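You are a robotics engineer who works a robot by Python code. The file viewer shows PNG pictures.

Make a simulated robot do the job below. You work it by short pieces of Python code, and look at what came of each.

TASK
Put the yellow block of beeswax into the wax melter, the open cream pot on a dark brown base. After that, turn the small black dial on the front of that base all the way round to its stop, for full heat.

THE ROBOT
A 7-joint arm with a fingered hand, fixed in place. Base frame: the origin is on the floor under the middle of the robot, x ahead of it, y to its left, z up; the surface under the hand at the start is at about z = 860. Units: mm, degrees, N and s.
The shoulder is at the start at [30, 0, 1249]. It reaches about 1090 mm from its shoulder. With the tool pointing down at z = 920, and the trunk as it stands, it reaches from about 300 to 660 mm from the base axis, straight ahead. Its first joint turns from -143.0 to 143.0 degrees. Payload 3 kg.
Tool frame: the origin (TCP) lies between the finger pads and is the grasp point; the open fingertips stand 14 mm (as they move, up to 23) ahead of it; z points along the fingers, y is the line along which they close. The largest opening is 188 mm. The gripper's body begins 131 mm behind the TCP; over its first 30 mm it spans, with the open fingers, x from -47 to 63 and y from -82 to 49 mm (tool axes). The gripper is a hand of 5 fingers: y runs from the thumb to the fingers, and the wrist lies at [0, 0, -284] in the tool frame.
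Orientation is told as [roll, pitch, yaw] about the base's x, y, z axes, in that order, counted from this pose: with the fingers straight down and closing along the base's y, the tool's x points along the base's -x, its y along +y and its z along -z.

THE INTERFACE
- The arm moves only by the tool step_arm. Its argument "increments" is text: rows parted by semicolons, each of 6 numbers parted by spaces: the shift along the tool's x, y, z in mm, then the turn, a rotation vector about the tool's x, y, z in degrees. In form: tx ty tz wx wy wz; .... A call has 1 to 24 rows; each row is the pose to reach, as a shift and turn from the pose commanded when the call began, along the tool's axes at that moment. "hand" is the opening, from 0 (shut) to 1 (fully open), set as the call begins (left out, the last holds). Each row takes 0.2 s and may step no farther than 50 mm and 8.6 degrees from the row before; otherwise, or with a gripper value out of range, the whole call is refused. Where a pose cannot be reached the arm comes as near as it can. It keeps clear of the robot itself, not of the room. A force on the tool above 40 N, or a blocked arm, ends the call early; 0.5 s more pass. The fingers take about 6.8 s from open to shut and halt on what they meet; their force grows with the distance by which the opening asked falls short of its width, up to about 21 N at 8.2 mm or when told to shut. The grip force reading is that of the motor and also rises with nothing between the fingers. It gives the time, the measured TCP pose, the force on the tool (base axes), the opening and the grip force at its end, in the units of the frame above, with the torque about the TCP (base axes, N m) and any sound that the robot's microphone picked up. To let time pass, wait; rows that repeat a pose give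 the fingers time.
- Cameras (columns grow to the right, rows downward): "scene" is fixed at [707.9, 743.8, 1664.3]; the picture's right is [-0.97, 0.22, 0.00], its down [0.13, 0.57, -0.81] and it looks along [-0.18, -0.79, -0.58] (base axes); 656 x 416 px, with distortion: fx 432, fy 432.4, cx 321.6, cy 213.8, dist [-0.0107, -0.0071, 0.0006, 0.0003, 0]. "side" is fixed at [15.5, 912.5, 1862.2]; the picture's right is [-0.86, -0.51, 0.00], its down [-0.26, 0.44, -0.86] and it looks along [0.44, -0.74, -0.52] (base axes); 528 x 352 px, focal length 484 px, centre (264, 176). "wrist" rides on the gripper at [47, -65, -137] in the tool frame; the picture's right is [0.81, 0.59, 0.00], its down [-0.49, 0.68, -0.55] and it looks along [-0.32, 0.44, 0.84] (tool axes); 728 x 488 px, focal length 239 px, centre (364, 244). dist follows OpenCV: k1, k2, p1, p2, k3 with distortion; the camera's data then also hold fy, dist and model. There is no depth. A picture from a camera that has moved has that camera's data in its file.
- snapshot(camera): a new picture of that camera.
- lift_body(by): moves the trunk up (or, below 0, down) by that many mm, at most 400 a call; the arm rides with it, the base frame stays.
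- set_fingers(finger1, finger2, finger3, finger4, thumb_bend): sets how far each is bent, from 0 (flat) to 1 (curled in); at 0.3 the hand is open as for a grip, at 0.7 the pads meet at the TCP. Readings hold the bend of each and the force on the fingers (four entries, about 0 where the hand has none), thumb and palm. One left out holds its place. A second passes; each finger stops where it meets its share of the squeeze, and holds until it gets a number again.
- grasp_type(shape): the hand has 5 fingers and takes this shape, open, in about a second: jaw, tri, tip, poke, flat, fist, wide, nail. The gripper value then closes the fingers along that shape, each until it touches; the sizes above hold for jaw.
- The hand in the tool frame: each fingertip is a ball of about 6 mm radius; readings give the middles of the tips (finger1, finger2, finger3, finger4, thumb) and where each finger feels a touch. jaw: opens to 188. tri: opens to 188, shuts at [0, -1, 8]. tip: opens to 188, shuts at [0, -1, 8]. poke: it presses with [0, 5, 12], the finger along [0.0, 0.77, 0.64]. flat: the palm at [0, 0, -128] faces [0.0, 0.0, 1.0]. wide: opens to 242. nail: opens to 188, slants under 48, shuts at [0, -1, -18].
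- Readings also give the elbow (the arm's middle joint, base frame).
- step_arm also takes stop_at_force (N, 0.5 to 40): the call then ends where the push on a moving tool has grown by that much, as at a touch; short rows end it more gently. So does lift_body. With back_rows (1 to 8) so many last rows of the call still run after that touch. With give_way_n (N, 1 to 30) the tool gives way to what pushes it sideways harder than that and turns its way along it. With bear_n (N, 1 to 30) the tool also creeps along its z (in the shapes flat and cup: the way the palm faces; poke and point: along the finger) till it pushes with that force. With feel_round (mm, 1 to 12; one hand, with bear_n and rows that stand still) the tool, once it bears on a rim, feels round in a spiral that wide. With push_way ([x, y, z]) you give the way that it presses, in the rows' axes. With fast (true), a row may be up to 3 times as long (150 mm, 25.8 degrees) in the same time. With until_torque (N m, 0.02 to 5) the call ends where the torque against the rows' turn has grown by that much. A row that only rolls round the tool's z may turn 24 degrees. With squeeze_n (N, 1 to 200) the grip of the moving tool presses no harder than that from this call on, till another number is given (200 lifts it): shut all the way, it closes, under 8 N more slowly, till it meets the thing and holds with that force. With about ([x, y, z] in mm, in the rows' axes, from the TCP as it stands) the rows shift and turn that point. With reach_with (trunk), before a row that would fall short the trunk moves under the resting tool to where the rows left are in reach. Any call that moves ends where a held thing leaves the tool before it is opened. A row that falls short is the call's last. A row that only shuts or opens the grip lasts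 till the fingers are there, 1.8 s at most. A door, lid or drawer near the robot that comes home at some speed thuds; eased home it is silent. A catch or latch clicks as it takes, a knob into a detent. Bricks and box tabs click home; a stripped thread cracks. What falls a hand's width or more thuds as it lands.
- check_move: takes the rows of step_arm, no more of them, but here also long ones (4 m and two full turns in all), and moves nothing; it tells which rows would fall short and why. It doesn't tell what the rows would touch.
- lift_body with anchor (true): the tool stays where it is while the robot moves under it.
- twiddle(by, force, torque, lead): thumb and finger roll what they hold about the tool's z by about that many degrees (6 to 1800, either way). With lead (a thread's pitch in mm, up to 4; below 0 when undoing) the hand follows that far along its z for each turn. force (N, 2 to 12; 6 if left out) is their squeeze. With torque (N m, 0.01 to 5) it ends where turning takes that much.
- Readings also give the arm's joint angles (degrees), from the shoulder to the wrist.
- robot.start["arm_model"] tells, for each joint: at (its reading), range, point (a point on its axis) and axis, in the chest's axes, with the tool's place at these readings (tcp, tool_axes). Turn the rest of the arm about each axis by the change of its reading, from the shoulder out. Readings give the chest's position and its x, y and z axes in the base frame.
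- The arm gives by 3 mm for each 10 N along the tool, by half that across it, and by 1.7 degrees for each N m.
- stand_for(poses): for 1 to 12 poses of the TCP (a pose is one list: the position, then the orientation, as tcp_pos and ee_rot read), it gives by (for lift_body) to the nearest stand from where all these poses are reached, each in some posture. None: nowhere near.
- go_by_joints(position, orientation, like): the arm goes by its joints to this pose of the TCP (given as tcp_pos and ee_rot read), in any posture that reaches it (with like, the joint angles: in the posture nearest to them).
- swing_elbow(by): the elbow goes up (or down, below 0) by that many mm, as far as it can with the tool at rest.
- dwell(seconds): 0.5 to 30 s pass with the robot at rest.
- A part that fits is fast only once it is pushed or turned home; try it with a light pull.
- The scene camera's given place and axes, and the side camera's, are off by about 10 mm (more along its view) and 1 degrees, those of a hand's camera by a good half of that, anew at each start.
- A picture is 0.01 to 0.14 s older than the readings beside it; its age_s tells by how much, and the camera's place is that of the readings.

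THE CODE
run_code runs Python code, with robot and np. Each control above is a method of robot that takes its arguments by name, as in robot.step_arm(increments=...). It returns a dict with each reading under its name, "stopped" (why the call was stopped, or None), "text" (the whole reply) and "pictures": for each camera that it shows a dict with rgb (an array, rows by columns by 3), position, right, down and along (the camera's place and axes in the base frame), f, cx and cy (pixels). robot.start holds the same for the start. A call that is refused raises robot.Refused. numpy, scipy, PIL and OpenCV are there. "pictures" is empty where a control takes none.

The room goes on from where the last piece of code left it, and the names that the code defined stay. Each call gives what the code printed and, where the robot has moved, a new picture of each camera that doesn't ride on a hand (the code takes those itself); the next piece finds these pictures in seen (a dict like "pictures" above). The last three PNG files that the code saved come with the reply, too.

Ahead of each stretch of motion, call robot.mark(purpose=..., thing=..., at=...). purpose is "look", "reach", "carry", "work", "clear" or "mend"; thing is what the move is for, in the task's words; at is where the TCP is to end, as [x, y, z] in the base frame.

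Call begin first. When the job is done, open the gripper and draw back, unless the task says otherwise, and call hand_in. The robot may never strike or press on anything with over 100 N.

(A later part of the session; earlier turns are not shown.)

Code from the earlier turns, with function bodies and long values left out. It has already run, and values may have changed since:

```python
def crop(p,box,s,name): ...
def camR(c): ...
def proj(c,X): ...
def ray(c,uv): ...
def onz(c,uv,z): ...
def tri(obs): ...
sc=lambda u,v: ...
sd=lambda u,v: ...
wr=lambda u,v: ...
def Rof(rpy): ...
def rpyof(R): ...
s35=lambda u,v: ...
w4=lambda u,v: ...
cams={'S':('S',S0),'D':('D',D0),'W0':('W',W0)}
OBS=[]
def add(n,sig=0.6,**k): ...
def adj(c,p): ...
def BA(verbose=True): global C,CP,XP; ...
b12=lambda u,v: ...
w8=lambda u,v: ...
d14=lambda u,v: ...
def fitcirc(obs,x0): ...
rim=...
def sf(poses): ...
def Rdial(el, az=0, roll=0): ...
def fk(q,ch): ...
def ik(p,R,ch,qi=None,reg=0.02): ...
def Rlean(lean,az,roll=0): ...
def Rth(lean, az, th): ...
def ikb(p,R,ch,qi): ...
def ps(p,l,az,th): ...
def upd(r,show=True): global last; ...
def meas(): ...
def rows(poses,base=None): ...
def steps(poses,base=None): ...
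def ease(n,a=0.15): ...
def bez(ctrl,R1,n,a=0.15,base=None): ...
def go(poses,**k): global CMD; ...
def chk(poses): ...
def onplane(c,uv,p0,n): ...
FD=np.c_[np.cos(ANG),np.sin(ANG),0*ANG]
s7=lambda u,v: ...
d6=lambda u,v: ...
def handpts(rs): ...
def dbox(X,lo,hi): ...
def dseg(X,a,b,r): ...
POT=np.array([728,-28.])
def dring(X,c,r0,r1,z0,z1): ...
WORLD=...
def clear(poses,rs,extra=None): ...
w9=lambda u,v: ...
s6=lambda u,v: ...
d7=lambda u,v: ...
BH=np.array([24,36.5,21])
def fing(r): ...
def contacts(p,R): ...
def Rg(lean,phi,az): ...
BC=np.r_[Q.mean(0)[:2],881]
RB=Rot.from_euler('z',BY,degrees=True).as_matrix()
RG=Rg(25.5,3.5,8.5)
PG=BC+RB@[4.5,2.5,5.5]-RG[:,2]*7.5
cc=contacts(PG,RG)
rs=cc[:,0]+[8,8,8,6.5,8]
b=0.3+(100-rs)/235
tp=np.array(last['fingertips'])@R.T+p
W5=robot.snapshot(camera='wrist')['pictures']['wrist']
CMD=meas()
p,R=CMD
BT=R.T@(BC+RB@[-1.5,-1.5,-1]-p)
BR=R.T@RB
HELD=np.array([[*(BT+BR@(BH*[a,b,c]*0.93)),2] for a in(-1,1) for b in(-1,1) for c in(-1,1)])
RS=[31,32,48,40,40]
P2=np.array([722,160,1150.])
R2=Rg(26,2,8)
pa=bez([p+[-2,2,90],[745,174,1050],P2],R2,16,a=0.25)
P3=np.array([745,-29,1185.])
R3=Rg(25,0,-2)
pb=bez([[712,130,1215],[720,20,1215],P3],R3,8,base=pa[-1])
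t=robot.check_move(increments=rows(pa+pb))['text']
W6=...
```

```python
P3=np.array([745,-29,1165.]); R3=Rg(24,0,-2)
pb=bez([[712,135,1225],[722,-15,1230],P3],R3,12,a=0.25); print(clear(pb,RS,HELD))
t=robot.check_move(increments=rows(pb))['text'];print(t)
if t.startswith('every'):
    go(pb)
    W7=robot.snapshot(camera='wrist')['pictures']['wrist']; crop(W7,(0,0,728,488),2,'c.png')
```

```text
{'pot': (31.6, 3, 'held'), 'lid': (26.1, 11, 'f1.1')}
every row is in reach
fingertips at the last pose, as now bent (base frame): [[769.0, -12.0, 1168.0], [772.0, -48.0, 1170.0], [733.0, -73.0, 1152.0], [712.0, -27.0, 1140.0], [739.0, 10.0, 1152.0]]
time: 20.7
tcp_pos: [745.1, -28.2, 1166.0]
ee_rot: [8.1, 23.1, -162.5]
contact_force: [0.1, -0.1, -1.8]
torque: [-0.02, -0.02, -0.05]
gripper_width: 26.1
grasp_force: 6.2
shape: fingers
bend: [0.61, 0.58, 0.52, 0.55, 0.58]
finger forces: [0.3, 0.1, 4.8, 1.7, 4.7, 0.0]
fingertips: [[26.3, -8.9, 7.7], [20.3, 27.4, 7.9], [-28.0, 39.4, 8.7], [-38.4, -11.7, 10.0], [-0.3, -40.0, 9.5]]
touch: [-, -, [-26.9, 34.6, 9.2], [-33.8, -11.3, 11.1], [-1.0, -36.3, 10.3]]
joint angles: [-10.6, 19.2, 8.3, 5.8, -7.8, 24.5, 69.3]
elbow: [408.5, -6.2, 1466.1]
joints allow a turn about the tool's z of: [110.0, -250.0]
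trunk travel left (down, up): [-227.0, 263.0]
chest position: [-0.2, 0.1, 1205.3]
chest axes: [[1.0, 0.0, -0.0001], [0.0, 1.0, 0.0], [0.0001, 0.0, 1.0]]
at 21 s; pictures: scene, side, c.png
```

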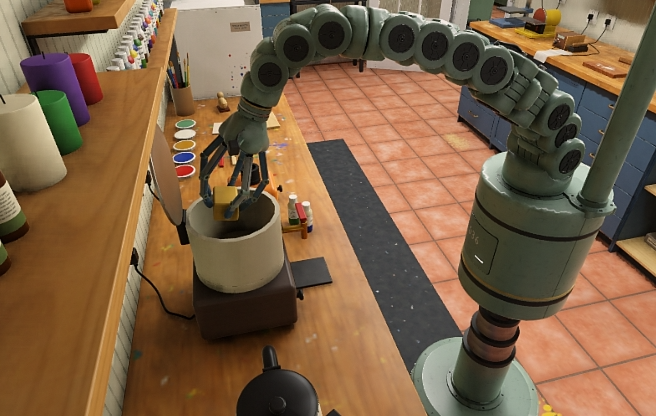

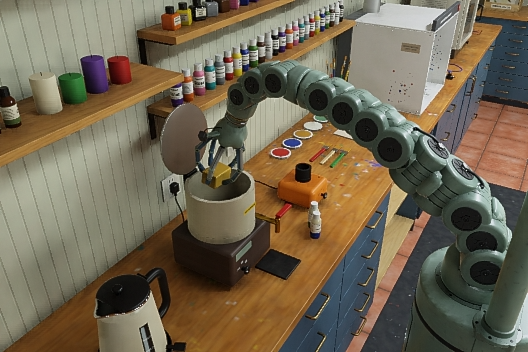

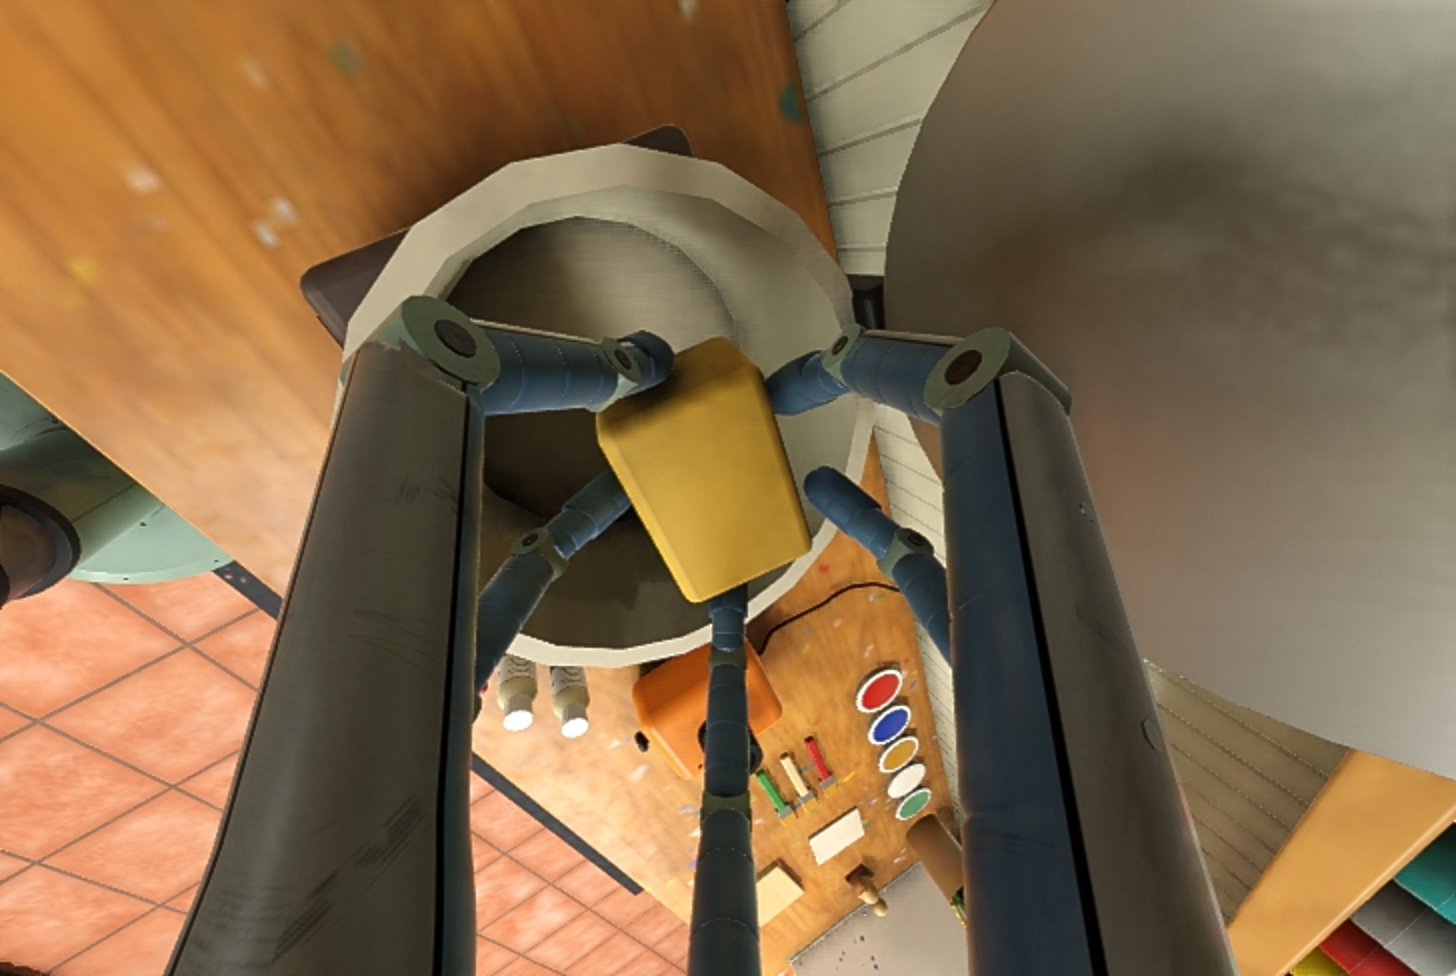

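```python
cams['W6']=('W',W6);cams['W7']=('W',W7)
for k,u in dict(sp1=(281,210),sp2=(141,178),sp3=(266,235),sp5=(825,568),cap1=(573,727),cap2=(517,719),pb=(891,723),py=(898,753),pg=(913,804)).items():
    print(k,proj(adj(W7,CP['W']),XP[k])*2,u)
for k,u in dict(sp3=(281,210),sp2=(141,178),sp1=(266,235),sp5=(825,568),cap1=(573,727),cap2=(517,719),pb=(891,723),py=(898,753),pg=(913,804)).items(): add(k,W7=wr(*u))
for k,u in dict(sp8=(722,253),sp4=(784,290),pb=(835,813),py=(838,837),pg=(841,881),cap1=(591,836)).items(): add(k,W6=wr(*u))
BA(False); S,D=C['S'],C['D']
rim3=[(C['W7'],wr(*u)) for u in[(447,262),(530,203),(618,185),(705,197),(782,240),(830,305),(515,633),(565,647),(620,648),(680,637),(770,585),(845,470)]]+[(C['W6'],wr(*u)) for u in[(627,795),(635,830),(655,850),(640,750),(668,707),(755,635),(812,614),(868,614),(903,642),(903,690),(882,735),(800,812)]]
rim2=[(C['W0'] if c['f']<300 else S if c['f']==432 else D,u) for c,u in rim]
print(fitcirc(rim3,[730,-29,1130,88]),fitcirc(rim3+rim2,[730,-29,1130,88]))
fl=[(C['W7'],wr(*u)) for u in[(470,265),(520,232),(580,217),(650,230),(705,270),(732,320),(490,490),(530,513)]]+[(C['W0'],w4(*u)) for u in[(317,470),(380,570),(500,598),(590,550)]]+[(C['W1'],w4(*u)) for u in[(240,605),(300,685),(430,735),(530,720)]]
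print(fitcirc(fl,[730,-29,1015,88]))
p,R=meas();c=C['W7']
for i,us in [(4,[(455,337),(624,357)]),(0,[(963,367),(842,346)]),(3,[(529,541)]),(1,[(914,542)])]:
    n=R@np.cross(FD[i],[0,0,1]); s=np.sign((c['position']-p)@n)
    Q=np.array([R.T@(onplane(c,wr(*u),p+s*n*6.5,n)-p) for u in us]); print(i,np.c_[Q@FD[i],Q[:,2]].round(1).tolist())
for i,us in [(4,[(405,303),(497,375)]),(0,[(1005,332),(930,405)])]:
    n=R@np.cross(FD[i],[0,0,1]); s=np.sign((c['position']-p)@n)
    Q=np.array([R.T@(onplane(c,wr(*u),p+s*n*6.5,n)-p) for u in us]); print(i,np.c_[Q@FD[i],Q[:,2]].round(1).tolist())
print([ (r,(proj(c,p+R@(FD[2]*r+[0,0,-67]))*2).round().tolist()) for r in(70,75,80)])
print(proj(c,HELD[:,:3]@R.T+p)*2)
S7,D7=seen['scene'],seen['side'];crop(S7,(170,100,300,260),6,'a.png')
```

```text
sp1 [[269.4 232.3]] (281, 210)
sp2 [[145.5 178.1]] (141, 178)
sp3 [[283.7 210.5]] (266, 235)
sp5 [[845.1 421.5]] (825, 568)
cap1 [[571.5 729.3]] (573, 727)
cap2 [[515.  722.4]] (517, 719)
pb [[889.1 728.9]] (891, 723)
py [[898.3 758.1]] (898, 753)
pg [[913.1 807.5]] (913, 804)
{'S': [-1.48, -7.37, 11.52, 0.59, 0.32, -0.81], 'D': [-1.5, -5.35, 12.3, 0.16, 0.3, 0.12], 'W': [0.42, -1.52, 4.15, 0.06, 0.29, 0.56]}
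(array([ 729.9,  -28.3, 1130.5,   88.9]), np.float64(2.693613319928545)) (array([ 729.4,  -29. , 1130. ,   88.4]), np.float64(5.123884335329009))
(array([ 730.3,  -28.1, 1013.8,   88.2]), np.float64(2.8096137825532566))
4 [[71.8, -66.5], [50.7, -21.0]]
0 [[66.7, -64.8], [54.1, -19.8]]
3 [[61.4, -19.0]]
1 [[57.1, -18.9]]
4 [[77.8, -69.1], [64.9, -65.8]]
0 [[73.2, -65.9], [60.1, -66.0]]
[(70, [[724.0, 808.0]]), (75, [[724.0, 816.0]]), (80, [[724.0, 824.0]])]
[[673.6 544.7]
 [710.2 603.7]
 [595.9 403.6]
 [624.5 445.9]
 [764.3 491.5]
 [815.4 538.3]
 [711.3 344.9]
 [764.9 371.2]]
at 21 s; pictures: a.png
```

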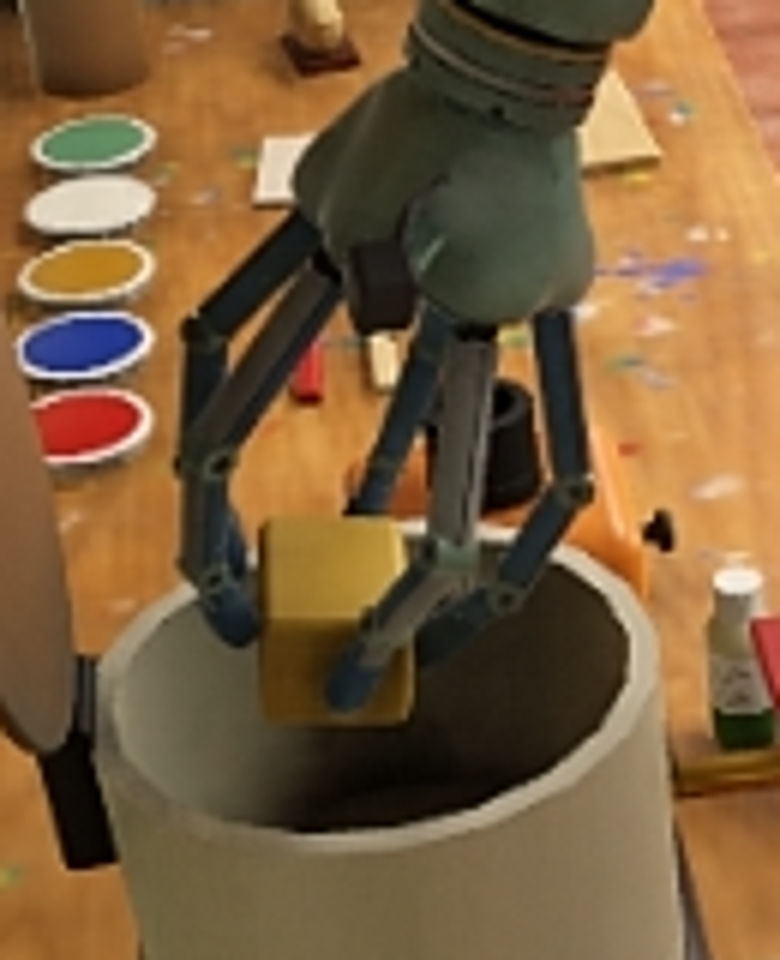

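```python
OBS[:]=[o for o in OBS if not(o[0]=='W7' and o[1]=='sp5')]
BA(False); S,D=C['S'],C['D']
re=lambda L:[(min(C.values(),key=lambda k:np.linalg.norm(k['position']-c['position'])),u) for c,u in L]
print(fitcirc(re(rim3),[730,-29,1130,88]),fitcirc(re(fl),[730,-29,1015,88]))
POT[:]=fitcirc(re(rim3),[730,-29,1130,88])[0][:2]
WORLD['pot']=lambda X:dring(X,POT,87.5,99,990,1131)
WORLD['lid']=lambda X:dbox(X,[818,-130,1130],[835,75,1360])
def fing(r):
    return np.array([[35,-138],[np.interp(r,[6,28,40,56,100],[58,67,72,78.5,81]),-67],[np.interp(r,[6,28,40,56,100],[36,54,61.5,74,97]),-20],[r,8.]])
RS=[28,34,48,40,40]
for lean in (22,24,25):
    R=Rg(lean,0,-2); best=[]
    for x in range(750,772,2):
        for y in (-30,-28,-26,-24):
            best.append((clear([(np.array([x,y,z]),R) for z in(1105,1085,1065,1045)],RS,HELD)['pot'],x,y))
    b=max(best);print(lean,b,clear([(np.array([b[1],b[2],z]),R) for z in(1105,1085,1065,1045)],[32,36,53,45,45])['pot'],(HELD[:,:3]@R.T)[:,2].min()-2,robot.check_move(increments=rows([(np.array([b[1],b[2],z]),R) for z in(1105,1075,1040)]))['text'][:150])
```

```text
{'S': [-0.58, -7.6, 11.63, 0.6, 0.38, -0.8], 'D': [-0.72, -5.17, 12.61, 0.14, 0.33, 0.13], 'W': [0.59, -1.71, 4.5, 0.09, 0.32, 0.62]}
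(array([ 730.1,  -28.4, 1130.3,   88.9]), np.float64(2.5576523059760206)) (array([ 730.3,  -28.1, 1014.5,   87.9]), np.float64(2.672991263684324))
22 ((6.4, 3, 'f3.0'), 758, -28) (4.4, 3, 'f3.0') -37.56290965785185 every row is in reach
fingertips at the last pose, as now bent (base frame): [[783.0, -11.0, 1042.0], [785.0, -48.0, 1044.0], [746.0, -72.0, 1027.0], 
24 ((6.5, 3, 'f3.0'), 760, -28) (4.5, 3, 'f3.0') -36.8722630644784 every row is in reach
fingertips at the last pose, as now bent (base frame): [[785.0, -11.0, 1043.0], [787.0, -48.0, 1045.0], [749.0, -72.0, 1027.0], 
25 ((6.2, 2, 'f3.0'), 760, -28) (4.2, 2, 'f3.0') -36.51095271260551 every row is in reach
fingertips at the last pose, as now bent (base frame): [[785.0, -11.0, 1043.0], [787.0, -48.0, 1045.0], [749.0, -72.0, 1027.0],
at 21 s; pictures: scene, side
```

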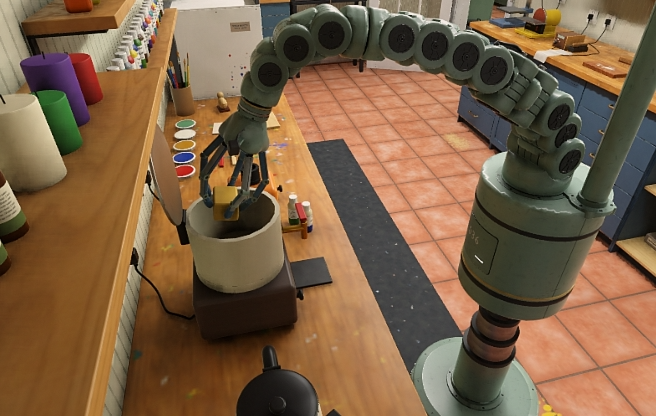

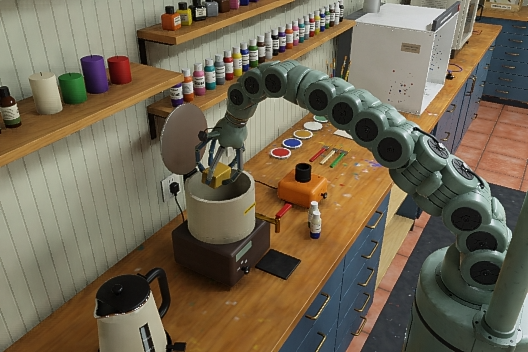

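```python
RP=Rg(24.5,0,-2)
robot.mark(purpose='carry',thing='yellow block of beeswax',at=[760,-28,1050])
go(bez([[759,-28,1145],[760,-28,1108]],RP,5,a=0.25))
if not last['stopped']:
    go(bez([[760,-28,1040]],RP,14,a=0.1),stop_at_force=3)
W8=robot.snapshot(camera='wrist')['pictures']['wrist']; crop(W8,(0,0,728,488),2,'c.png')
```

```text
time: 22.1
tcp_pos: [761.5, -25.4, 1111.0]
ee_rot: [8.4, 23.5, -162.2]
contact_force: [-0.3, 0.1, -2.4]
torque: [0.05, -0.03, 0.02]
gripper_width: 26.1
grasp_force: 5.5
shape: fingers
bend: [0.61, 0.58, 0.52, 0.55, 0.58]
finger forces: [0.3, 0.0, 4.9, 1.6, 4.6, 0.0]
fingertips: [[26.3, -8.9, 7.7], [20.3, 27.4, 7.9], [-28.0, 39.4, 8.7], [-38.4, -11.7, 10.0], [-0.3, -40.0, 9.5]]
touch: [-, -, [-27.0, 34.6, 9.1], [-34.2, -10.6, 10.6], [-0.8, -36.0, 10.2]]
joint angles: [-11.0, 20.7, 8.7, 6.8, -7.1, 21.7, 69.2]
elbow: [427.9, -6.5, 1429.5]
joints allow a turn about the tool's z of: [110.0, -250.0]
trunk travel left (down, up): [-227.0, 263.0]
chest position: [-0.4, 0.1, 1205.3]
chest axes: [[1.0, 0.0, 0.0001], [0.0, 1.0, 0.0], [-0.0001, 0.0, 1.0]]
time: 25.6
tcp_pos: [760.5, -26.8, 1047.7]
ee_rot: [8.2, 23.2, -162.4]
contact_force: [0.8, -1.4, -1.3]
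torque: [0.02, 0.03, -0.04]
gripper_width: 25.6
grasp_force: 7.2
shape: fingers
bend: [0.61, 0.59, 0.52, 0.55, 0.58]
finger forces: [1.5, 0.0, 5.1, 1.8, 6.2, 0.1]
fingertips: [[25.3, -8.7, 8.7], [19.0, 26.1, 8.4], [-28.0, 39.4, 8.7], [-38.4, -11.7, 10.0], [0.1, -38.8, 10.3]]
touch: [[21.7, -10.1, 7.1], -, [-27.3, 35.0, 9.2], [-34.6, -10.9, 11.3], [-0.9, -36.2, 9.9]]
joint angles: [-11.0, 21.5, 9.4, 9.0, -7.1, 18.0, 69.3]
elbow: [434.7, -7.9, 1405.2]
joints allow a turn about the tool's z of: [110.0, -250.0]
trunk travel left (down, up): [-228.0, 262.0]
chest position: [-0.1, 0.0, 1205.3]
chest axes: [[1.0, 0.0, -0.0002], [0.0, 1.0, 0.0001], [0.0002, -0.0001, 1.0]]
stopped in row 14: the force on the tool changed by as much as was asked; the commanded pose now lies on the row's line, as far along as the tool got
at 26 s; pictures: scene, side, c.png
```

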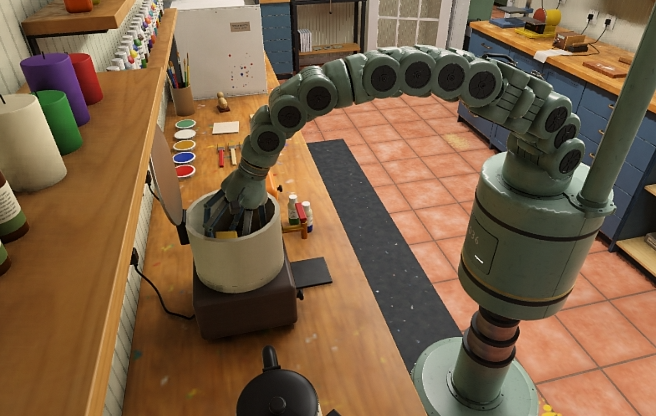

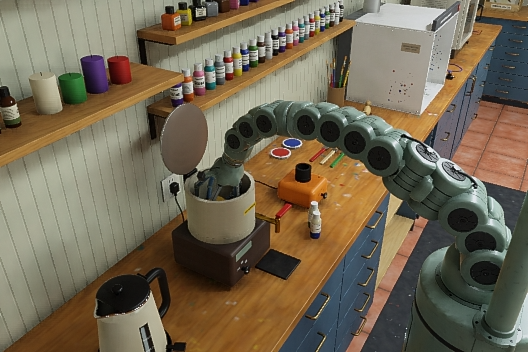

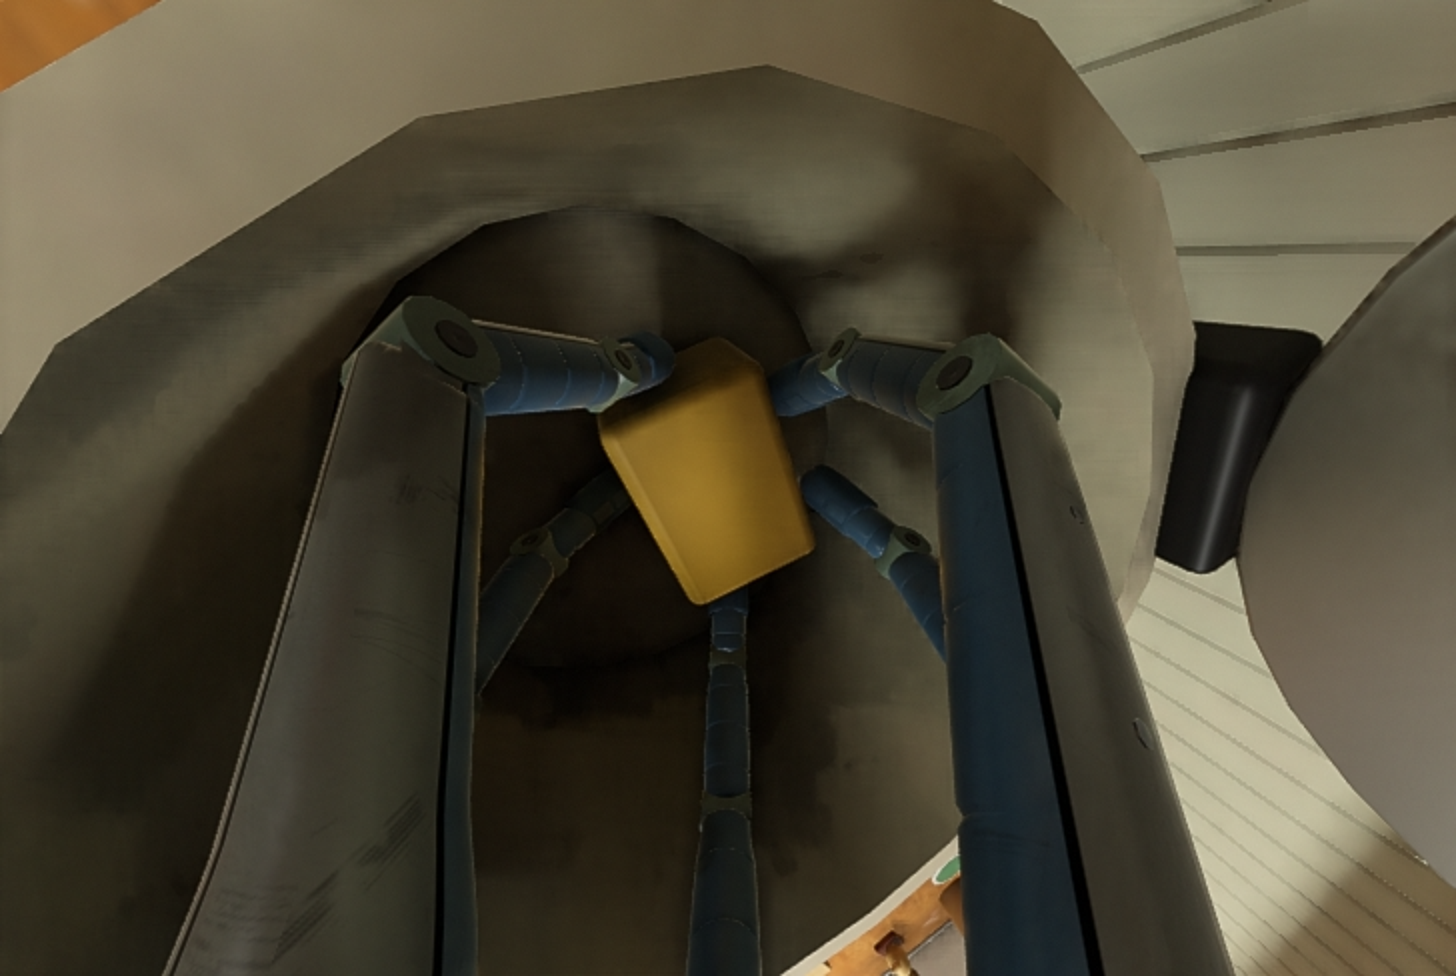

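```python
robot.mark(purpose='clear',thing='yellow block of beeswax',at=[735,-27,1180])
upd(robot.set_fingers(finger1=0.575,finger2=0.565,finger3=0.495,finger4=0.53,thumb_bend=0.53))
if max(last['finger forces'])<1.0:
    p,R=meas()
    pa=bez([[760,-27,1110],[762,-27,1160],[735,-27,1180]],RP,11,a=0.25); print(clear(pa,[36,38,55,46,47]))
    go(pa)
W9=robot.snapshot(camera='wrist')['pictures']['wrist']; crop(W9,(0,0,728,488),2,'c.png')
```

```text
time: 26.9
tcp_pos: [759.9, -29.4, 1046.5]
ee_rot: [8.0, 23.0, -162.4]
contact_force: [7.1, -5.3, -1.4]
mean force: [4.35, -4.19, -1.39]
torque: [0.02, 0.35, 0.05]
gripper_width: 32.3
grasp_force: 13.3
shape: fingers
bend: [0.58, 0.56, 0.5, 0.53, 0.56]
finger forces: [0.0, 0.0, 10.3, 0.1, 16.3, 0.1]
fingertips: [[32.9, -11.1, 8.9], [23.2, 31.6, 7.8], [-31.9, 43.3, 9.0], [-42.3, -14.3, 10.1], [-0.1, -44.9, 9.4]]
touch: [-, -, [-49.3, 66.1, -72.8], -, [-1.6, -80.7, -70.8]]
joint angles: [-10.9, 21.7, 9.4, 8.5, -6.7, 18.5, 68.9]
elbow: [436.0, -5.5, 1401.0]
trunk travel left (down, up): [-228.0, 262.0]
chest position: [0.4, -0.4, 1205.3]
chest axes: [[1.0, 0.0, -0.0006], [0.0, 1.0, 0.0004], [0.0006, -0.0004, 1.0]]
at 27 s; pictures: scene, side, c.png
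```

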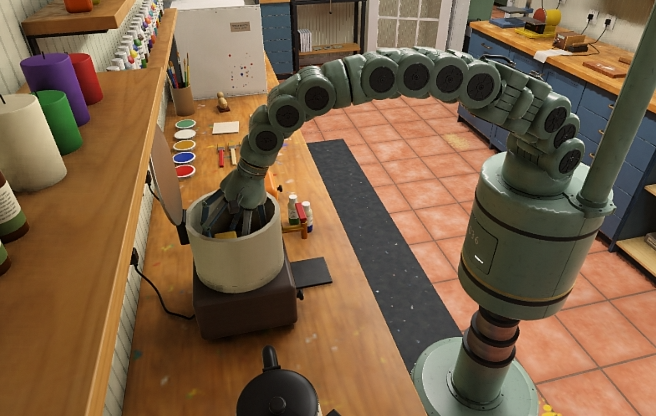

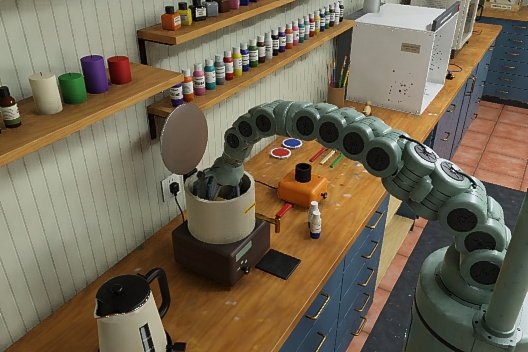

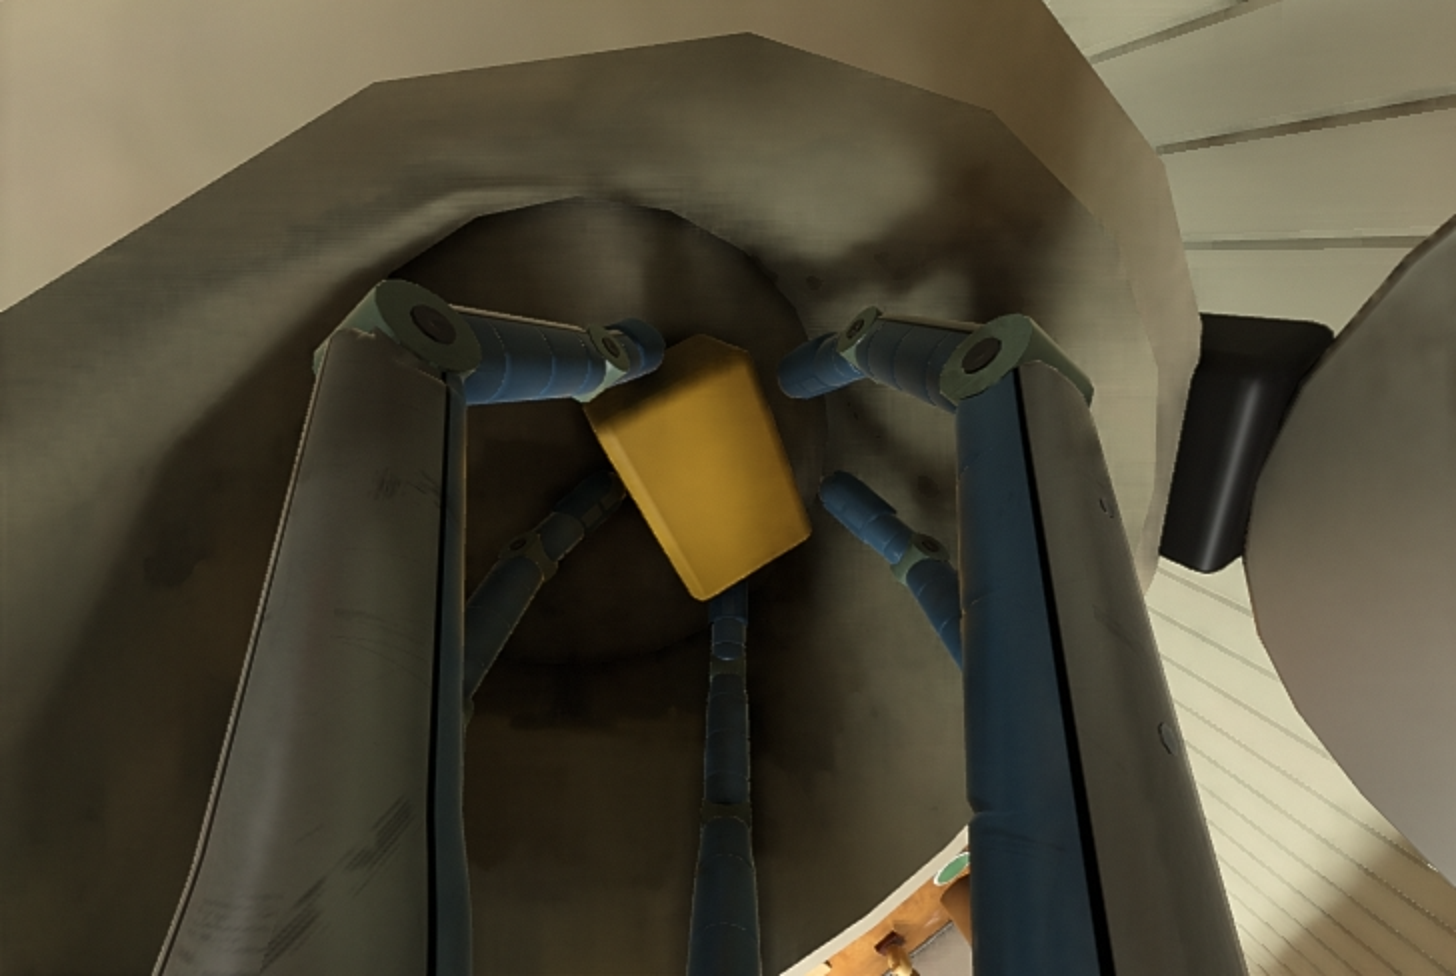

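```python
p,R=meas()
for t in ([-49.3,66.1,-72.8],[-1.6,-80.7,-70.8]):
    X=R@t+p; print(X,X[:2]-POT,np.linalg.norm(X[:2]-POT))
for i,r in enumerate([71,73,76,76,75]):
    X=R@(FD[i]*r+[0,0,-67])+p; print(i,X,np.linalg.norm(X[:2]-POT))
for i,r in enumerate([59,62,72,66,55]):
    X=R@(FD[i]*r+[0,0,-20])+p; print(i,X,np.linalg.norm(X[:2]-POT))
a8,a9=adj(W8,CP['W']),adj(W9,CP['W'])
for u,v in [((420,118),(375,82)),((768,66),(749,32)),((992,132),(992,111))]: print(onz(a8,wr(*u),1130),onz(a9,wr(*v),1130))
print(np.abs(seen['side']['rgb'].astype(float)-D7['rgb'])[230:290,170:275].mean())
```

```text
[ 703.1 -105.5 1102.1] [-27. -77.] 81.61600140833644
[ 709.4   48.8 1100.1] [-20.6  77.2] 79.90048727908233
0 [ 786.2   11.5 1131.1] 68.88974678616896
1 [ 784.6  -73.1 1131.9] 70.55136888930487
2 [ 708.4  -99.8 1098. ] 74.61789059628671
3 [ 663.1  -25.9 1076.3] 66.96752165547092
4 [ 713.8   43.7 1098. ] 73.91219362414803
0 [ 796.4    4.  1084.3] 73.86427126561829
1 [ 796.1  -67.1 1085.4] 76.52137067384493
2 [ 729.   -96.8 1055.7] 68.38818629956974
3 [ 691.6  -27.  1037.6] 38.52582641412577
4 [ 738.1   23.7 1057.7] 52.77057812837412
[ 730.4   58.5 1130. ] [ 729.3   59.2 1130. ]
[ 757.8   54.2 1130. ] [ 756.8   54.8 1130. ]
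[ 782.    42.1 1130. ] [ 781.4   42.3 1130. ]
1.272962962962963
at 27 s; pictures: none, as the robot has not moved
```

```python
robot.mark(purpose='mend',thing='wax melter',at=[760,-28,1047])
upd(robot.set_fingers(finger3=0.511,thumb_bend=0.553))
Wx=robot.snapshot(camera='wrist')['pictures']['wrist']; crop(Wx,(0,0,728,488),2,'c.png')
```

```text
time: 27.7
tcp_pos: [759.9, -29.6, 1046.4]
ee_rot: [8.0, 22.9, -162.5]
contact_force: [7.3, -6.1, -0.5]
mean force: [6.77, -5.96, -1.1]
torque: [0.02, 0.34, 0.03]
gripper_width: 31.7
grasp_force: 16.4
shape: fingers
bend: [0.58, 0.56, 0.53, 0.53, 0.56]
finger forces: [0.0, 0.1, 12.8, 0.1, 18.3, 0.1]
fingertips: [[32.9, -11.1, 8.9], [23.2, 31.6, 7.8], [-28.4, 38.5, 6.4], [-42.3, -14.3, 10.1], [0.0, -44.4, 9.4]]
touch: [-, -, [-49.3, 65.5, -71.8], -, [-1.1, -80.3, -70.3]]
joint angles: [-10.9, 21.8, 9.4, 8.5, -6.7, 18.6, 68.9]
elbow: [434.1, -9.4, 1398.1]
trunk travel left (down, up): [-228.0, 262.0]
chest position: [0.4, -0.4, 1205.3]
chest axes: [[1.0, 0.0, -0.0007], [0.0, 1.0, 0.0004], [0.0007, -0.0004, 1.0]]
at 28 s; pictures: scene, side, c.png
```

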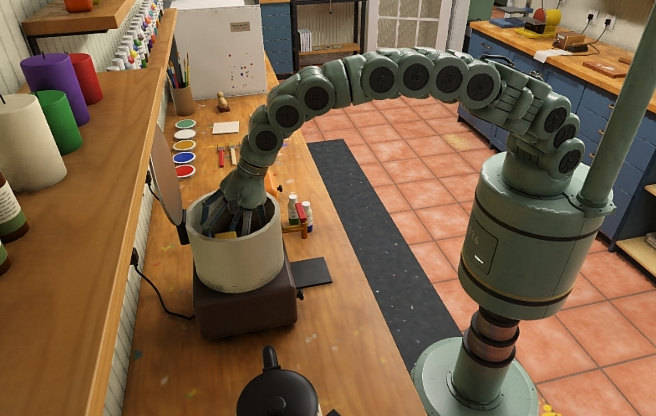

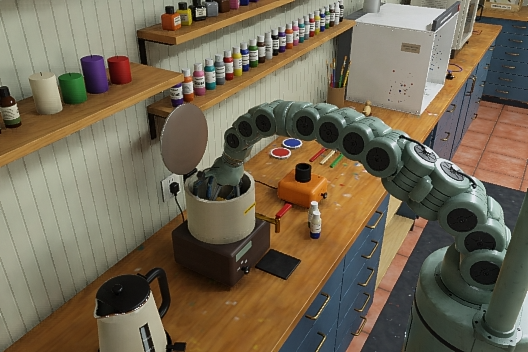

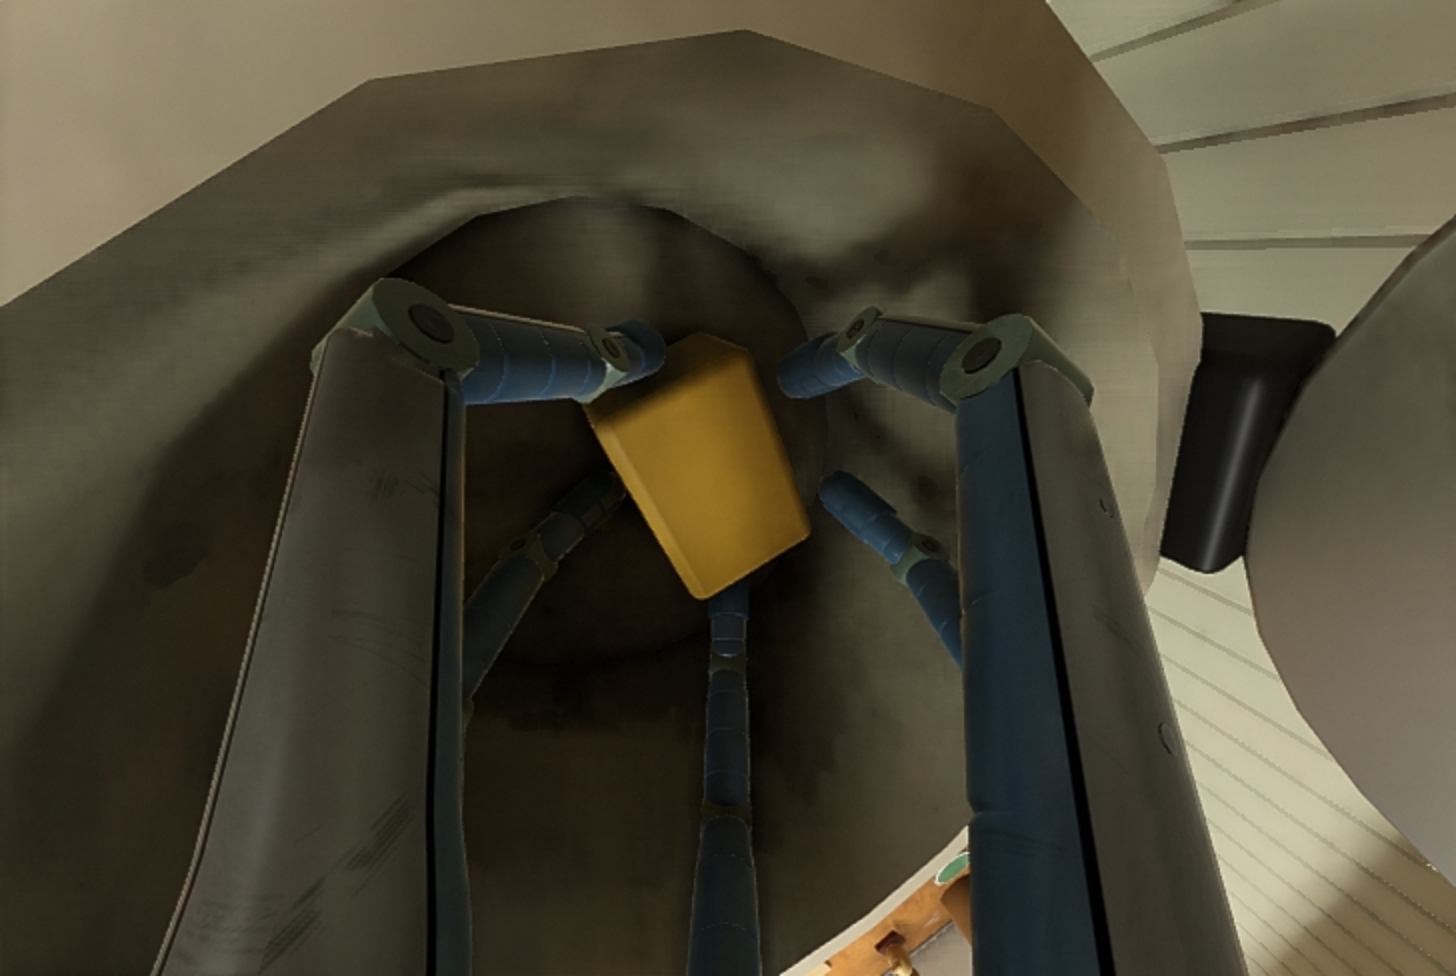

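```python
p,R=meas(); CMD=(p,R)
robot.mark(purpose='mend',thing='wax melter',at=(p+[6,-1.5,9]).tolist())
go([(p+d,R) for d in([2,-.7,.5],[4,-1.2,2],[5.5,-1.5,5],[6,-1.5,9])],stop_at_force=18)
Wx=robot.snapshot(camera='wrist')['pictures']['wrist']; crop(Wx,(0,0,728,488),2,'c.png')
```

```text
time: 29.0
tcp_pos: [764.1, -26.5, 1056.4]
ee_rot: [8.2, 23.4, -162.3]
contact_force: [-0.5, -1.6, 0.6]
torque: [-0.02, -0.02, -0.02]
gripper_width: 32.2
grasp_force: 0.2
shape: fingers
bend: [0.58, 0.56, 0.52, 0.53, 0.56]
finger forces: [0.1, 0.0, 0.5, 0.0, 0.0, 0.0]
fingertips: [[32.9, -11.1, 8.9], [23.2, 31.6, 7.8], [-29.0, 40.4, 6.9], [-42.3, -14.3, 10.1], [-0.4, -45.6, 10.0]]
touch: [-, -, [-27.2, 34.5, 6.7], -, -]
joint angles: [-11.0, 21.9, 9.2, 7.8, -6.2, 19.1, 68.7]
elbow: [434.9, -8.6, 1401.2]
joints allow a turn about the tool's z of: [110.0, -250.0]
trunk travel left (down, up): [-228.0, 262.0]
chest position: [-0.6, 0.2, 1205.4]
chest axes: [[1.0, 0.0, 0.0003], [0.0, 1.0, -0.0001], [-0.0003, 0.0001, 1.0]]
at 29 s; pictures: scene, side, c.png
```

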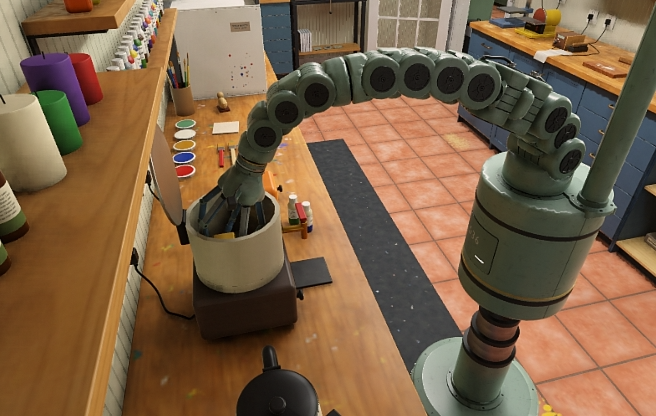

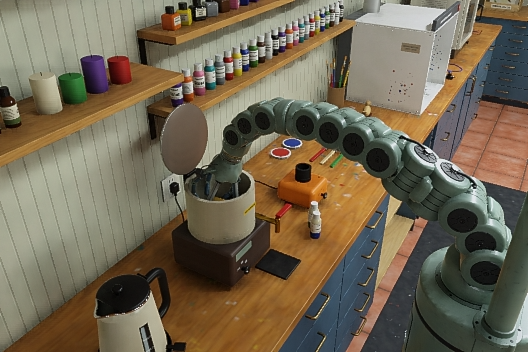

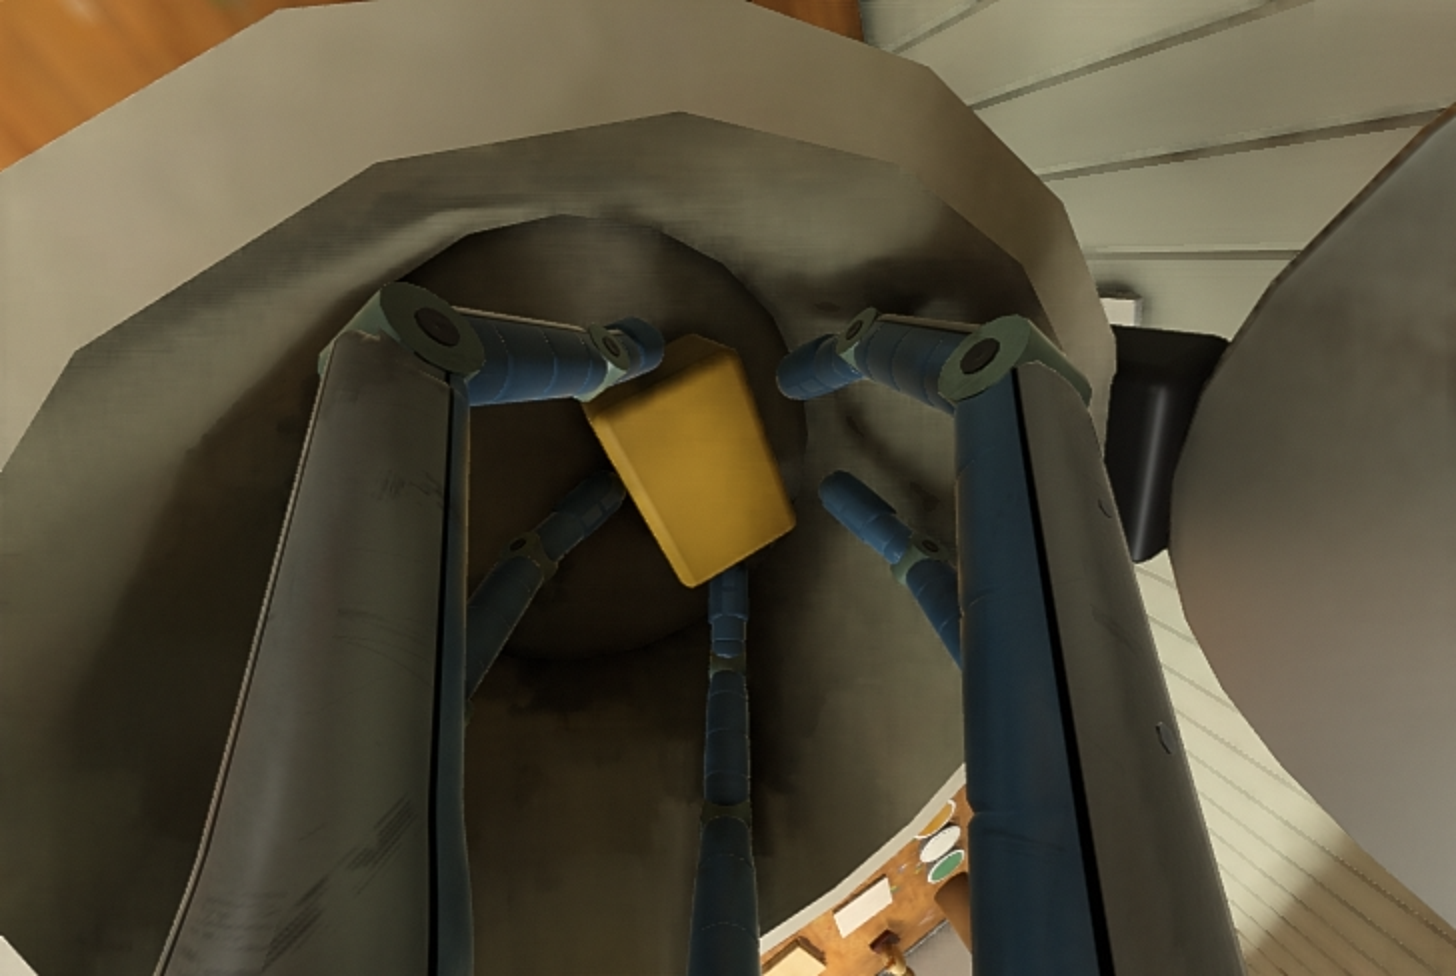

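```python
DL=tri([(S,sc(606,579)),(D,d14(520,630)),(C['W0'],w8(416,435)),(C['W1'],w4(693,462)),(C['W6'],wr(495,548))]);print(DL); DL=DL[0]
for el in (15,20,25,30):
    for back in (8,40,70,100):
        R=Rth(90-el,0,72); p=DL-R[:,2]*back
        print(el,back,p,sf([[*p,*rpyof(R)]]),clear([(p,R)],28))
crop(W6,(230,255,270,295),20,'a.png')
```

```text
(array([603.3,  30.6, 910.1]), array([0.4, 0.1, 0.6, 1.7, 1.5]))
15 8 [595.5  30.6 912.2] by: 0.0 {'pot': (46.8, 0, 'f2.1'), 'base': (5.6, 0, 'f1.2'), 'tap': (55.5, 0, 'f2.0'), 'table': (-3.7, 0, 'f4.0'), 'mat': (29.2, 0, 'f3.1')}
15 40 [564.6  30.6 920.5] by: 0.0 {'pot': (69.1, 0, 'f2.2'), 'base': (36.5, 0, 'f1.2'), 'tap': (61.1, 0, 'f2.1'), 'table': (4.6, 0, 'f4.0'), 'mat': (37.0, 0, 'f3.1')}
15 70 [535.6  30.6 928.3] by: 100.0 {'base': (65.5, 0, 'f1.2'), 'tap': (67.6, 0, 'f2.1'), 'table': (12.4, 0, 'f4.0'), 'mat': (44.5, 0, 'f3.1')}
15 100 [506.7  30.6 936. ] by: 100.0 {'table': (20.2, 0, 'f4.0'), 'mat': (56.3, 0, 'f3.1')}
20 8 [595.7  30.6 912.9] by: 0.0 {'pot': (42.5, 0, 'f2.1'), 'base': (3.7, 0, 'f1.2'), 'tap': (54.8, 0, 'f2.0'), 'table': (0.5, 0, 'f4.1'), 'mat': (31.8, 0, 'f3.1')}
20 40 [565.7  30.6 923.8] by: 0.0 {'pot': (64.3, 0, 'f2.2'), 'base': (33.8, 0, 'f1.2'), 'tap': (60.0, 0, 'f2.1'), 'table': (11.4, 0, 'f4.1'), 'mat': (42.2, 0, 'f3.1')}
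20 70 [537.5  30.6 934.1] by: 100.0 {'base': (62.0, 0, 'f1.2'), 'tap': (65.5, 0, 'f2.1'), 'table': (21.7, 0, 'f4.1'), 'mat': (52.2, 0, 'f3.1')}
20 100 [509.3  30.6 944.3] by: 100.0 {'table': (31.9, 0, 'f4.1'), 'mat': (65.4, 0, 'f3.1')}
25 8 [596.   30.6 913.5] by: 0.0 {'pot': (38.5, 0, 'f2.1'), 'base': (1.9, 0, 'f1.2'), 'tap': (54.7, 0, 'f2.0'), 'table': (4.5, 0, 'f4.1'), 'mat': (34.5, 0, 'f3.1')}
25 40 [567.   30.6 927.1] by: 100.0 {'pot': (59.0, 0, 'f2.2'), 'base': (30.9, 0, 'f1.2'), 'tap': (58.6, 0, 'f2.1'), 'table': (18.1, 0, 'f4.1'), 'mat': (47.5, 0, 'f3.1')}
25 70 [539.8  30.6 939.7] by: 100.0 {'base': (58.1, 0, 'f1.2'), 'tap': (63.9, 0, 'f2.1'), 'table': (30.7, 0, 'f4.1'), 'mat': (59.9, 0, 'f3.1')}
25 100 [512.6  30.6 952.4] by: 100.0 {'table': (43.4, 0, 'f4.1')}
30 8 [596.3  30.6 914.1] by: 0.0 {'pot': (34.8, 0, 'f2.1'), 'base': (0.1, 0, 'f1.2'), 'tap': (54.7, 0, 'f2.0'), 'table': (8.9, 0, 'f4.1'), 'mat': (37.2, 0, 'f3.1')}
30 40 [568.6  30.6 930.1] by: 100.0 {'pot': (53.0, 0, 'f2.1'), 'base': (27.8, 0, 'f1.2'), 'tap': (57.1, 0, 'f2.0'), 'table': (24.9, 0, 'f4.1'), 'mat': (52.6, 0, 'f3.1')}
30 70 [542.6  30.6 945.1] by: 100.0 {'base': (53.8, 0, 'f1.2'), 'tap': (62.4, 0, 'f2.1'), 'table': (39.9, 0, 'f4.1'), 'mat': (67.4, 0, 'f3.1')}
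30 100 [516.7  30.6 960.1] by: 200.0 {'table': (54.9, 0, 'f4.1')}
at 29 s; pictures: scene, side, a.png
```

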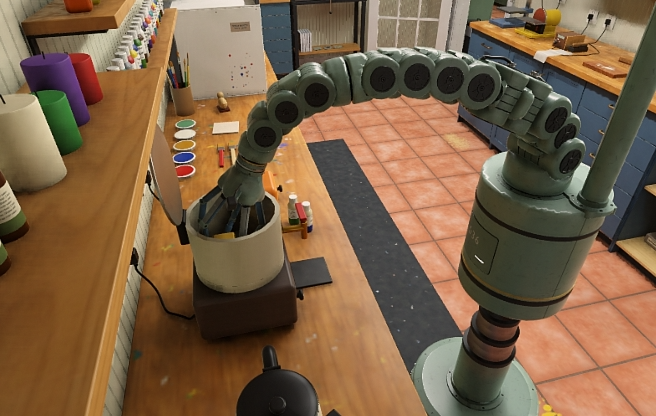

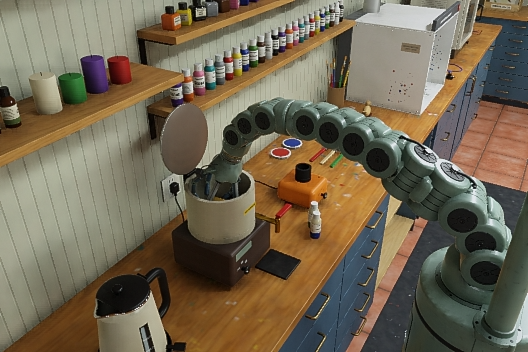

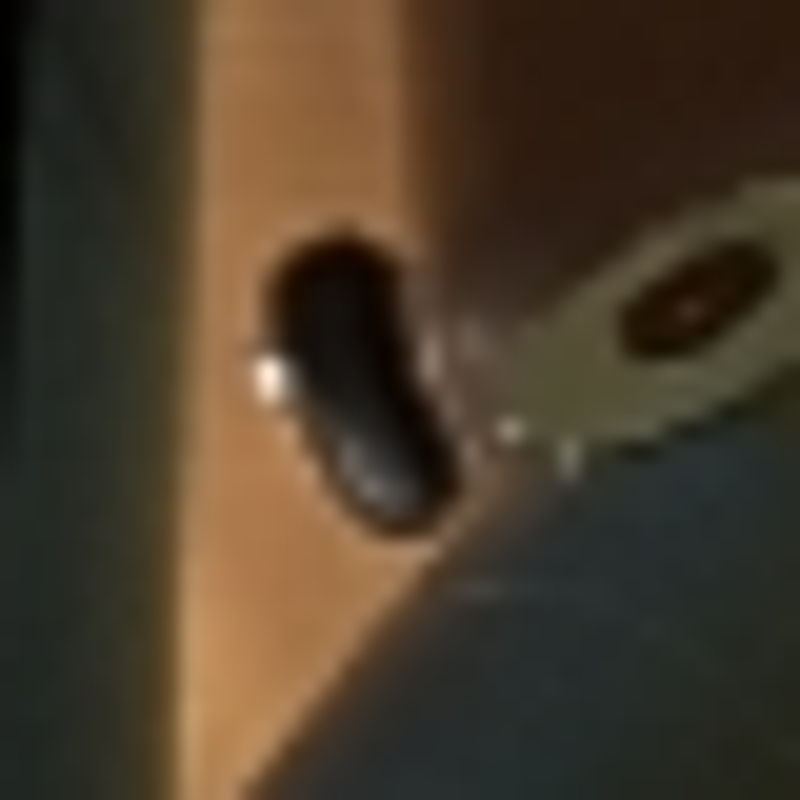

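```python
for el,back in [(14,8),(17,8),(20,8),(17,50),(20,50),(17,80)]:
    R=Rth(90-el,0,110); p=DL-R[:,2]*back
    print(el,back,[(dz,sf([[*(p-[0,0,dz]),*rpyof(R)]])[4:]) for dz in (30,60,90,120,150)])
for x,z,el in [(540,1150,60),(540,1100,40),(540,1100,20),(540,1050,60),(540,1050,35),(540,1050,15),(550,1000,45),(550,1000,25),(550,1000,10),(555,960,30),(555,960,15)]:
    R=Rth(90-el,0,110)
    print(x,z,el,[(y,sf([[x,y,z-110,*rpyof(R)]])[4:]) for y in (30,120,180)])
```

```text
14 8 [(30, '0.0'), (60, '0.0'), (90, '0.0'), (120, '0.0'), (150, '-100.0')]
17 8 [(30, '0.0'), (60, '0.0'), (90, '0.0'), (120, '0.0'), (150, '0.0')]
20 8 [(30, '0.0'), (60, '0.0'), (90, '0.0'), (120, '0.0'), (150, '0.0')]
17 50 [(30, '0.0'), (60, '0.0'), (90, '0.0'), (120, '0.0'), (150, '0.0')]
20 50 [(30, '0.0'), (60, '0.0'), (90, '0.0'), (120, '0.0'), (150, '0.0')]
17 80 [(30, '0.0'), (60, '0.0'), (90, '0.0'), (120, '0.0'), (150, '0.0')]
540 1150 60 [(30, '0.0'), (120, '0.0'), (180, '0.0')]
540 1100 40 [(30, '-200.0'), (120, '100.0'), (180, '0.0')]
540 1100 20 [(30, '100.0'), (120, '100.0'), (180, '0.0')]
540 1050 60 [(30, '0.0'), (120, '0.0'), (180, '0.0')]
540 1050 35 [(30, '100.0'), (120, '100.0'), (180, '0.0')]
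540 1050 15 [(30, '100.0'), (120, '0.0'), (180, '0.0')]
550 1000 45 [(30, '0.0'), (120, '0.0'), (180, '0.0')]
550 1000 25 [(30, '0.0'), (120, '0.0'), (180, '0.0')]
550 1000 10 [(30, '0.0'), (120, '0.0'), (180, '0.0')]
555 960 30 [(30, '0.0'), (120, '0.0'), (180, '0.0')]
555 960 15 [(30, '0.0'), (120, '0.0'), (180, '0.0')]
at 29 s; pictures: scene, side
```

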